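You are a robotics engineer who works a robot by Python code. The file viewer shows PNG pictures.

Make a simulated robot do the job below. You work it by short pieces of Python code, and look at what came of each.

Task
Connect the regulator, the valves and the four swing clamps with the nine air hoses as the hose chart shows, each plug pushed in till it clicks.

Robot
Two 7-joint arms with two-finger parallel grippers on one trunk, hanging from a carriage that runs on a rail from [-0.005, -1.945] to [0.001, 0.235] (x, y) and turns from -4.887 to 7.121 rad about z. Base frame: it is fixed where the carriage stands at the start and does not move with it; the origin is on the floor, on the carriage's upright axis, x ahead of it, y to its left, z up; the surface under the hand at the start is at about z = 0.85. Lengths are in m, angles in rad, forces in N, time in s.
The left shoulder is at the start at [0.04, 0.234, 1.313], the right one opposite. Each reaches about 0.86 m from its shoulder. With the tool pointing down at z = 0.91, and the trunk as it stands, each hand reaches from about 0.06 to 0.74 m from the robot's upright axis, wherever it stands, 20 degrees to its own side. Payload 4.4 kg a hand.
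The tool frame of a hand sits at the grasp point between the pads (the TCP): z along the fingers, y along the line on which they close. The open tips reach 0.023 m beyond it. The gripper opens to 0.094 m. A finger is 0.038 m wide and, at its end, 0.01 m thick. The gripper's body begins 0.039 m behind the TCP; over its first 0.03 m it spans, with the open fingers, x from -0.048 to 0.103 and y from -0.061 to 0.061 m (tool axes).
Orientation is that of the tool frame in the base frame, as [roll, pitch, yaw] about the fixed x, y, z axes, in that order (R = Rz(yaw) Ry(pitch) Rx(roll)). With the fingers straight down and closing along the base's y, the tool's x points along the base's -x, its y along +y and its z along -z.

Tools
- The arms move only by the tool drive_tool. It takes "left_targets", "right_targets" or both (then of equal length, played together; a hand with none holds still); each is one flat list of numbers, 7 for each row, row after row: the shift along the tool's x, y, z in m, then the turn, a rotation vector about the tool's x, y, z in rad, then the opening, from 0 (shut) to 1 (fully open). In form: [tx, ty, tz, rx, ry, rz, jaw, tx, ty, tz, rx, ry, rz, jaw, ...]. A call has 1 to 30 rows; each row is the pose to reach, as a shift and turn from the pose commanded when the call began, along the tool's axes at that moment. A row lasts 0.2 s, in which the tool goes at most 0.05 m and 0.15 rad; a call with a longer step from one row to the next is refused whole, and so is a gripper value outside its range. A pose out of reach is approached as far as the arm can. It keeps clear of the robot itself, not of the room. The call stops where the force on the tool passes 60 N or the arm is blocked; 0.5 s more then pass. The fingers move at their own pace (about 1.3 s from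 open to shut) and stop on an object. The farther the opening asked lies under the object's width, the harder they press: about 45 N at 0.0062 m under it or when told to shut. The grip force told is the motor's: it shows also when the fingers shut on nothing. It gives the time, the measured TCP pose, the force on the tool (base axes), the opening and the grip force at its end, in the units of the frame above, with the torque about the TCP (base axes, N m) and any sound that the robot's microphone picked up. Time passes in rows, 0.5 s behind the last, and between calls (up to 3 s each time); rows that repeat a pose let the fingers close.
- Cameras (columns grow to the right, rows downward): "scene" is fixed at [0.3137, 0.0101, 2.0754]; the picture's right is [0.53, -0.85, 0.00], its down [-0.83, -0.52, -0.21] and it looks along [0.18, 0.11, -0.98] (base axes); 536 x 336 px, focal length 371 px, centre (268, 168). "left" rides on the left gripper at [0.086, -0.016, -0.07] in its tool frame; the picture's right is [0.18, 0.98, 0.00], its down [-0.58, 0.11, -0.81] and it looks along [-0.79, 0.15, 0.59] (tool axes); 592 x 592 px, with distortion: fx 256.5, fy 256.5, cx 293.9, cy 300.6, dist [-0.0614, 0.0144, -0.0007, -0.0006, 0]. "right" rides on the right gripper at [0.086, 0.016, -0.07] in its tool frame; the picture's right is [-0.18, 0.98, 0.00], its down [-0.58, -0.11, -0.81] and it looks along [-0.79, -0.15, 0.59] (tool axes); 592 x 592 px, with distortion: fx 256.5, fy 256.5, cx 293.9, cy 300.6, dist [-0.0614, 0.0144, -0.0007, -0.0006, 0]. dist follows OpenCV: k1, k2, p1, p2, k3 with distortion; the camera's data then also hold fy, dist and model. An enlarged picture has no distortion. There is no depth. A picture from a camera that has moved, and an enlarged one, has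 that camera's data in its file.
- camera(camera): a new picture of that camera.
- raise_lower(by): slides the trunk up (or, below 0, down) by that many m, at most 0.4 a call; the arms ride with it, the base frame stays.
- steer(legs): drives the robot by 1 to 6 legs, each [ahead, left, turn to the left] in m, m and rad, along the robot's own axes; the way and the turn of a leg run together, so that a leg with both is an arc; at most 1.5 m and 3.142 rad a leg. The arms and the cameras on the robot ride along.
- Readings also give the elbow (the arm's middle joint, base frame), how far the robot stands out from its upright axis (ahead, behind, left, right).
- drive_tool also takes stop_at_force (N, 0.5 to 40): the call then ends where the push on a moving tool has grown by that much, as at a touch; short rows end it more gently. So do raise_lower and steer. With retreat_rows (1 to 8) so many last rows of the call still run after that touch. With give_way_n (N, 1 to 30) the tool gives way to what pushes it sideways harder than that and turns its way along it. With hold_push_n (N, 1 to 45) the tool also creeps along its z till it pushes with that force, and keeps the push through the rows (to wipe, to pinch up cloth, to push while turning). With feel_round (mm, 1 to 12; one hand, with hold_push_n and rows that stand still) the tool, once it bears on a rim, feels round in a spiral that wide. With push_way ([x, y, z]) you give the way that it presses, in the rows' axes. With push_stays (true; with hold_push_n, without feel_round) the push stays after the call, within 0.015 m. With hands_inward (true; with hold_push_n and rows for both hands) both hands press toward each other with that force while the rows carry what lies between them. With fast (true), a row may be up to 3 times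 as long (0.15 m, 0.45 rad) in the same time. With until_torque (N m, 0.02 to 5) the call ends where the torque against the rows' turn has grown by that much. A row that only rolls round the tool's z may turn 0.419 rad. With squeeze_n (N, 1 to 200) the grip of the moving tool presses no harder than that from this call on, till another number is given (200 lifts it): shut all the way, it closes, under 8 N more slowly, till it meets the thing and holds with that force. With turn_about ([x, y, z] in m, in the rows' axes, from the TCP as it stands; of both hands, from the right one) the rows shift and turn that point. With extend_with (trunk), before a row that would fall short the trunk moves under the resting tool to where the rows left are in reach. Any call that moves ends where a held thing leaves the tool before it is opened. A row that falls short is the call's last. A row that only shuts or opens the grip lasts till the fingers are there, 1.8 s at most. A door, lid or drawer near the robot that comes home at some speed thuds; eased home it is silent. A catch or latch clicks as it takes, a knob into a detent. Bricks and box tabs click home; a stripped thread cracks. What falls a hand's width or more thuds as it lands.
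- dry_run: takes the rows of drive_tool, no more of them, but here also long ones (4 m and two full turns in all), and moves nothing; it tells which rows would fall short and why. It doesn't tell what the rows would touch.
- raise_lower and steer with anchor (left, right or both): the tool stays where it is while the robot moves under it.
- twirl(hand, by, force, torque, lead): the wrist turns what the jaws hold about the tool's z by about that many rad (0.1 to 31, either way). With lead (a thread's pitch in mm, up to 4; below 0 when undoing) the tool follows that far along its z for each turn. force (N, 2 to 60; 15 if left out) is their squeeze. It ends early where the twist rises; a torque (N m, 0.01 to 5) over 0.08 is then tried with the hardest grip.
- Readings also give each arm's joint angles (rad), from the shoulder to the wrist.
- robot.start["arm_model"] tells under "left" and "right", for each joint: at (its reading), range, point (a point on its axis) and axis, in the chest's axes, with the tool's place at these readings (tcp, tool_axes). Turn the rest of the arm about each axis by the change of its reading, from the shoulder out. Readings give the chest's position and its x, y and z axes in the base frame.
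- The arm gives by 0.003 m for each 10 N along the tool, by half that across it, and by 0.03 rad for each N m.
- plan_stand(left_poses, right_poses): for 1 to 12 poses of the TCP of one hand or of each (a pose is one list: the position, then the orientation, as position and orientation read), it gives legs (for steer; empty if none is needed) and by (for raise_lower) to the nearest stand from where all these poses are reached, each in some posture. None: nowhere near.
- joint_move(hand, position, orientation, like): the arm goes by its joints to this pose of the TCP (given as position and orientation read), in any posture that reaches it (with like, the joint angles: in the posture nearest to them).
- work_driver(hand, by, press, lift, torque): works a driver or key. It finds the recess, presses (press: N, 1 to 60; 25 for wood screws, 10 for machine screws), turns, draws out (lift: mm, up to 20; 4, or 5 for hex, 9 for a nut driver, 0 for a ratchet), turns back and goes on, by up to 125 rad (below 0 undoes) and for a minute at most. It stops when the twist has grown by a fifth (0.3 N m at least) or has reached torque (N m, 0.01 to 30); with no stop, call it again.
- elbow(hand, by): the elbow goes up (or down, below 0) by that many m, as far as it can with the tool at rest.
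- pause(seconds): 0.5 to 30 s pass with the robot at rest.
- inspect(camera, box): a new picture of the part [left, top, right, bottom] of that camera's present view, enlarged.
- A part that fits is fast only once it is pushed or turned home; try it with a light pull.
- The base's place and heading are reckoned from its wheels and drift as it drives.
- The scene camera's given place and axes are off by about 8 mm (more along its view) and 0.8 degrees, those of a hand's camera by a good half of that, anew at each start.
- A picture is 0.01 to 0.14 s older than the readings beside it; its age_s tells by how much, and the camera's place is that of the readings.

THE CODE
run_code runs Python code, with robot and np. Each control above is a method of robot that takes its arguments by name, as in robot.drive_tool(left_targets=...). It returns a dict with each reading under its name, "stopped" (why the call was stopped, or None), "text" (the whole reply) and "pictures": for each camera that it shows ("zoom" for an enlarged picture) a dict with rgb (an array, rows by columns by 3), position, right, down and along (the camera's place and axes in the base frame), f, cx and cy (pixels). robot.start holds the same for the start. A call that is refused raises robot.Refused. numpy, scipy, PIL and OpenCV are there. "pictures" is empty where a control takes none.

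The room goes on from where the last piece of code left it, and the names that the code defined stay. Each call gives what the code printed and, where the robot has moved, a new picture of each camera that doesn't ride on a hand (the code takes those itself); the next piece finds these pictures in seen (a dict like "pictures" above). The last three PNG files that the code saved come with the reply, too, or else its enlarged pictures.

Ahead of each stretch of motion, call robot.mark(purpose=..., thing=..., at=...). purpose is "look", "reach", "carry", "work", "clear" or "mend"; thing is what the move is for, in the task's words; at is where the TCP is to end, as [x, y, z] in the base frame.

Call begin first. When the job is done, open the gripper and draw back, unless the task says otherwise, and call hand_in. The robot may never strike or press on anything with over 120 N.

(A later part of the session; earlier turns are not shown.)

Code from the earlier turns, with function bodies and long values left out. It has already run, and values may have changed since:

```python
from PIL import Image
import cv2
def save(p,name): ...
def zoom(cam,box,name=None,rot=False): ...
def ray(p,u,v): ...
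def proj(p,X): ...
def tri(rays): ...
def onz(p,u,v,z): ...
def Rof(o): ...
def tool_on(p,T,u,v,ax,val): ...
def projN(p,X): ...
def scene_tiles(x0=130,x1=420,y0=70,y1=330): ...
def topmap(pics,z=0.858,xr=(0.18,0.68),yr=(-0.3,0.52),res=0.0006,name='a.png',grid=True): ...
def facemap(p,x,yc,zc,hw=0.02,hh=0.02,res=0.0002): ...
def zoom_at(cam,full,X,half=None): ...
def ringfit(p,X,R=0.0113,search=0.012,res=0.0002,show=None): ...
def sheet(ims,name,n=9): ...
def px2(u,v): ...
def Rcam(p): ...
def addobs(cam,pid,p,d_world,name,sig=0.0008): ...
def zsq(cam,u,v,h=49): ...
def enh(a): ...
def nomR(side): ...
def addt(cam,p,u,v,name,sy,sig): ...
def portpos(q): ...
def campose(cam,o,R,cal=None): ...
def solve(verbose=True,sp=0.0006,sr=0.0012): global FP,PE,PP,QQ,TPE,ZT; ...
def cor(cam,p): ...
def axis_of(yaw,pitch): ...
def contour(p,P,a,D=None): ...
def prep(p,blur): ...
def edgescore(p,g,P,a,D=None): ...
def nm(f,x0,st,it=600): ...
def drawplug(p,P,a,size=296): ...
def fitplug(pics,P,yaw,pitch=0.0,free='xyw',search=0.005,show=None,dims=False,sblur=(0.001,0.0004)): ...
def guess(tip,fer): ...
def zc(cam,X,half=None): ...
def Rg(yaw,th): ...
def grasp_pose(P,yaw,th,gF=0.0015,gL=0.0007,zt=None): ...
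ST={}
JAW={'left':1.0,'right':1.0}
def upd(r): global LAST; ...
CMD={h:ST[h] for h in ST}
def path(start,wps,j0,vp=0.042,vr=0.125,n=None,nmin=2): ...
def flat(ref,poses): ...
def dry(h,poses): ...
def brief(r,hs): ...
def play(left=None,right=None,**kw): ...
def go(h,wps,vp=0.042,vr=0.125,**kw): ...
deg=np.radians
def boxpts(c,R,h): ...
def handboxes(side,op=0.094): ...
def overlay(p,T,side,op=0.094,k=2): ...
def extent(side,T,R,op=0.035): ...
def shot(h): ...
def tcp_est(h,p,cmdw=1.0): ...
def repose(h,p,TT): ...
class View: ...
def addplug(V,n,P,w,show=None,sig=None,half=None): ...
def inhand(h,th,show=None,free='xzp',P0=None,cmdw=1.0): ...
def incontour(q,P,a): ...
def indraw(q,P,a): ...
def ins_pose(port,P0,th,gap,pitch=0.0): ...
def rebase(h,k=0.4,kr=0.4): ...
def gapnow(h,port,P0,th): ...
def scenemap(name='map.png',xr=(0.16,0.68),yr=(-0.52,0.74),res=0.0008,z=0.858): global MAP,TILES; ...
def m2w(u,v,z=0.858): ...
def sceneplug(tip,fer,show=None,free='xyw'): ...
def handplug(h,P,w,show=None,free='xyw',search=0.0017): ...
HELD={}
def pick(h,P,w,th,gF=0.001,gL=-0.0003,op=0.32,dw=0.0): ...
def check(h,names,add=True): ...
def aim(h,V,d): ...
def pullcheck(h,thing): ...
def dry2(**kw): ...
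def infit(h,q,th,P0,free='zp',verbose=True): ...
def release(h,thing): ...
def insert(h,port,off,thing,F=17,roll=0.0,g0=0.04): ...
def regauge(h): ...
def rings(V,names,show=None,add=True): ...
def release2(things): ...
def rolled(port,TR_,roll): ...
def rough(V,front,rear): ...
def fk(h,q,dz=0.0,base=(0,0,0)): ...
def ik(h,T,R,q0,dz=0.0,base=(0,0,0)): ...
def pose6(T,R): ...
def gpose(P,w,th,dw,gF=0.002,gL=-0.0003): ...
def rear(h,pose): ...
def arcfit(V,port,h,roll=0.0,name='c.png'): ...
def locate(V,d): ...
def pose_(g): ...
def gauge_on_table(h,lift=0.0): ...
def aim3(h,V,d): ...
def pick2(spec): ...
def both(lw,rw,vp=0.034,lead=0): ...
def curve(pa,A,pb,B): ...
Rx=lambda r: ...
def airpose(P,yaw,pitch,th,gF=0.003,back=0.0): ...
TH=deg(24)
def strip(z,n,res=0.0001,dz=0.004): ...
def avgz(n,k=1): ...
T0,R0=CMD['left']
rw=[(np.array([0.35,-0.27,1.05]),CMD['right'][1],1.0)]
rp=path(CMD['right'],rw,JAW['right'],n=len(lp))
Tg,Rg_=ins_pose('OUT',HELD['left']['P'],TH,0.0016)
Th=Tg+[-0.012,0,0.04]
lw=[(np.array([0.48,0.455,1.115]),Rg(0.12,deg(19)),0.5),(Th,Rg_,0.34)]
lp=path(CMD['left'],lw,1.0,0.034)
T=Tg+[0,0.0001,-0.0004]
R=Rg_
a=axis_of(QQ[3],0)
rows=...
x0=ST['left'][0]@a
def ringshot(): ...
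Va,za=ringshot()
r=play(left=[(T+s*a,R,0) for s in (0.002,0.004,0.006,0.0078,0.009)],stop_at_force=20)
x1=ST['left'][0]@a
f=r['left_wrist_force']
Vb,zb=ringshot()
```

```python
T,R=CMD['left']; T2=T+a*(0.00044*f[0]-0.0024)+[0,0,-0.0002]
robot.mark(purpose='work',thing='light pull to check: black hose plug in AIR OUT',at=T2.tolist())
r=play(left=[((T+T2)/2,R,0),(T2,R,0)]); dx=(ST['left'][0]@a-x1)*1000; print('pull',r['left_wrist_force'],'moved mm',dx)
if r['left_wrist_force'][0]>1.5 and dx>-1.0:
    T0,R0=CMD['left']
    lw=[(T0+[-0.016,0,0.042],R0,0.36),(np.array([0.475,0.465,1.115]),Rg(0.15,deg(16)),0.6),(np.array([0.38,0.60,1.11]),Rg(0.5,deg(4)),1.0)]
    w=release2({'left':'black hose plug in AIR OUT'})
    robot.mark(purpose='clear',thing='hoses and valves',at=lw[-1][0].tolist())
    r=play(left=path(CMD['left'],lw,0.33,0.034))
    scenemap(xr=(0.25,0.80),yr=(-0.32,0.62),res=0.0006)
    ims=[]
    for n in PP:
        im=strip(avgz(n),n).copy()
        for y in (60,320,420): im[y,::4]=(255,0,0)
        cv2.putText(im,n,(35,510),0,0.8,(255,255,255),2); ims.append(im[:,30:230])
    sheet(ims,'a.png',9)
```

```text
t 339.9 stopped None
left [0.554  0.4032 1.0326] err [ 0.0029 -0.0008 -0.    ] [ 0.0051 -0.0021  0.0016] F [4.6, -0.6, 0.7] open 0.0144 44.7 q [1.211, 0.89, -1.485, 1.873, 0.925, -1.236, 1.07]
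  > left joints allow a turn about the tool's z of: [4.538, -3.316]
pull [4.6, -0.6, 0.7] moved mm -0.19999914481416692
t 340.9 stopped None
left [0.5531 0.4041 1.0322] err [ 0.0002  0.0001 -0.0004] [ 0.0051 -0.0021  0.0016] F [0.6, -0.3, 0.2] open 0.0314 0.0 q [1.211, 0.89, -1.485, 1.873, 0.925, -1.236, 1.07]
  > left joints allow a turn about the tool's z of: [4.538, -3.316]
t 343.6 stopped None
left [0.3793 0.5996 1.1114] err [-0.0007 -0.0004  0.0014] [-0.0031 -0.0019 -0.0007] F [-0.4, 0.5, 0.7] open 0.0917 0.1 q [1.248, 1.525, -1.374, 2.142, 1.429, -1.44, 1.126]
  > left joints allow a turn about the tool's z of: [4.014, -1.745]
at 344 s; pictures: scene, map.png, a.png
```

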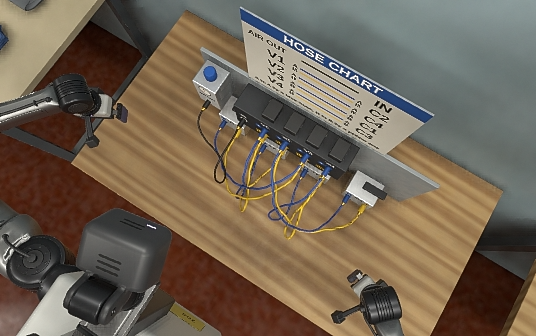

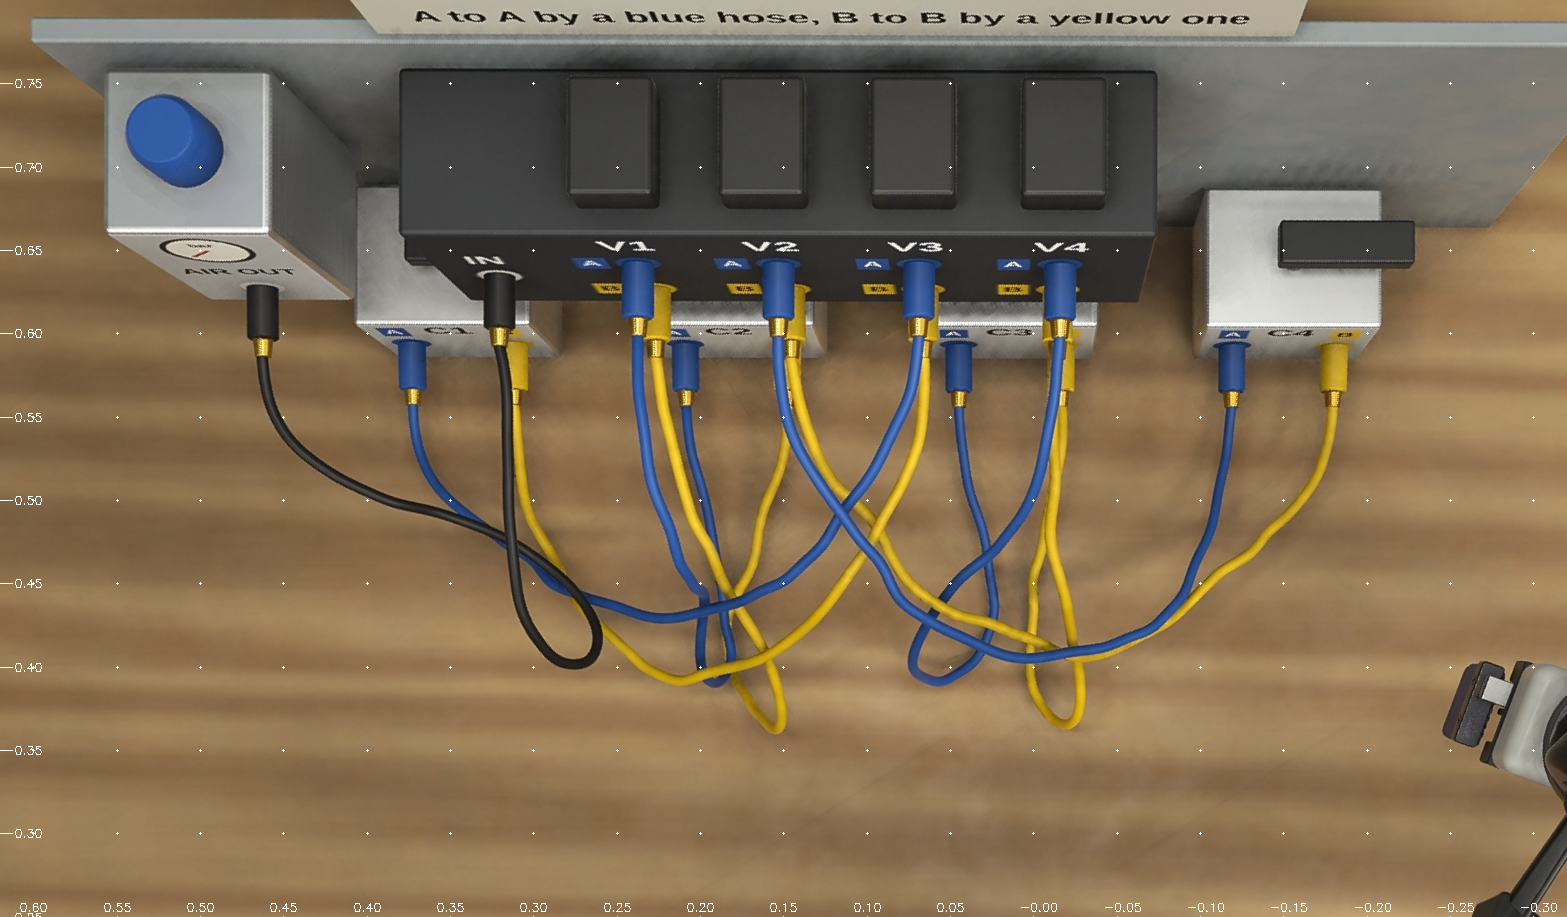

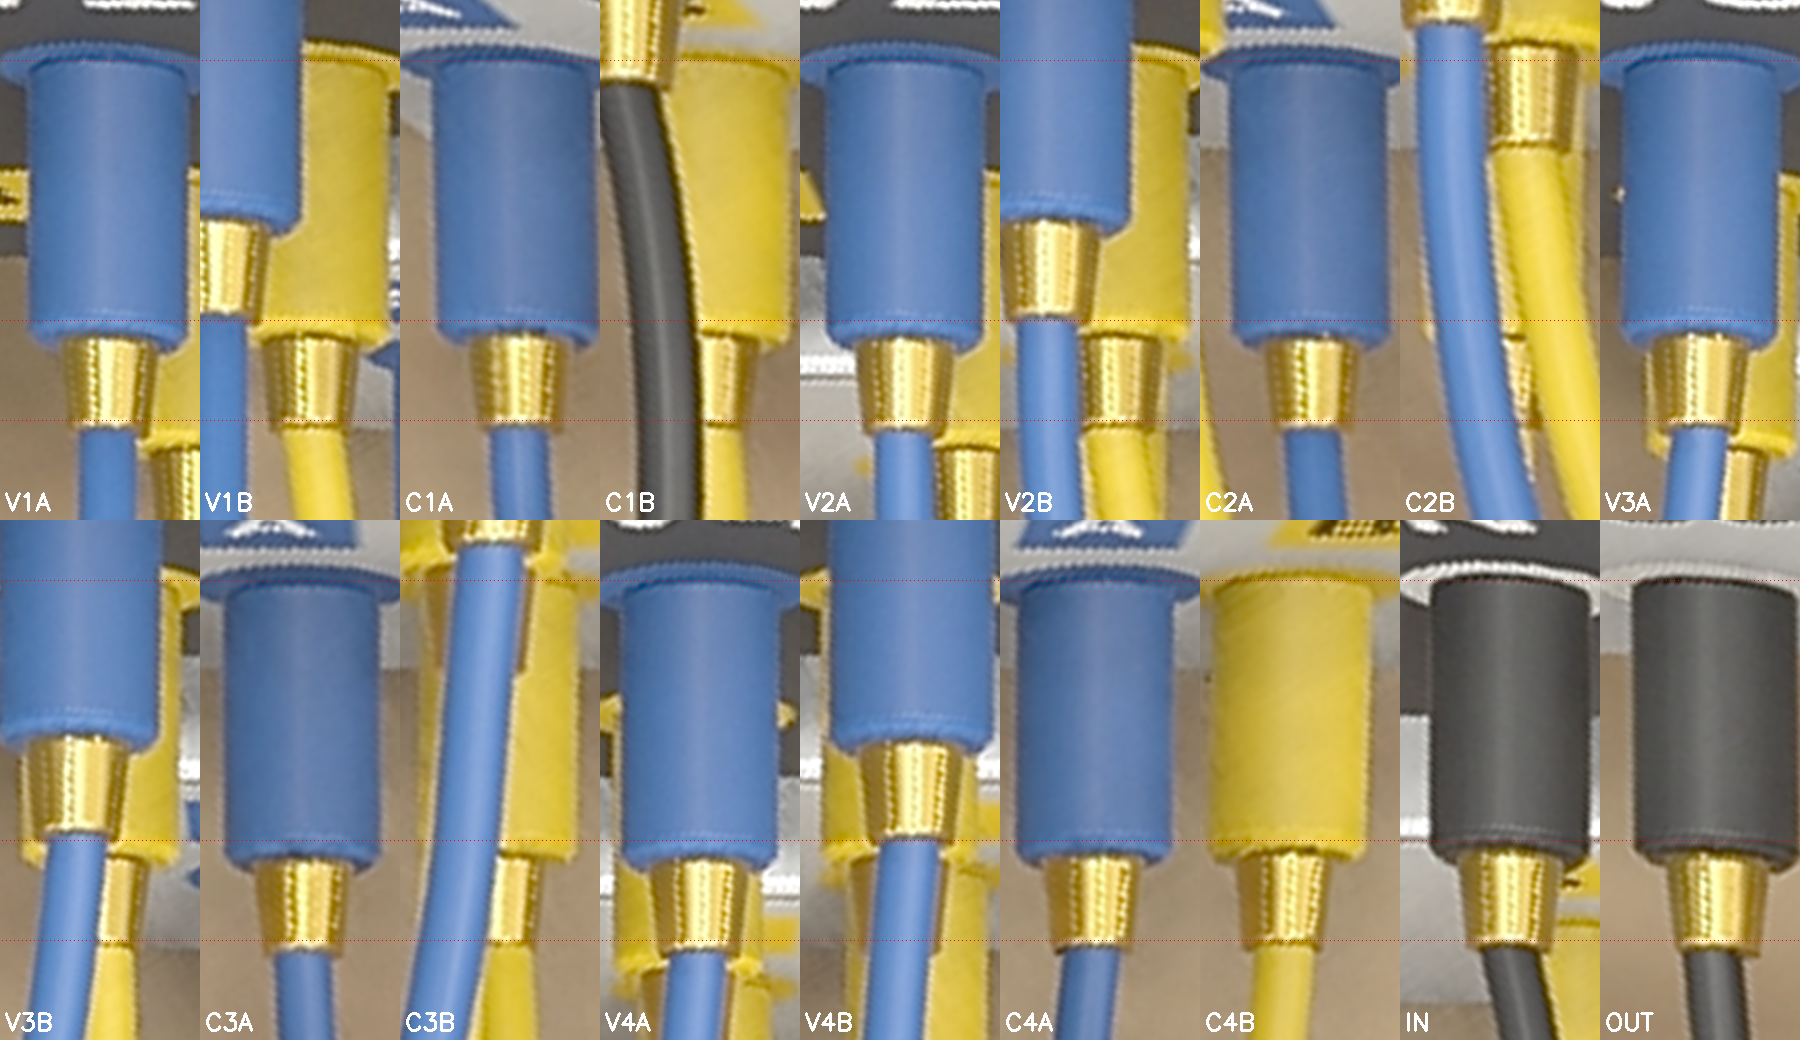

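Request:
hand_in()

```text
Handed in.
```

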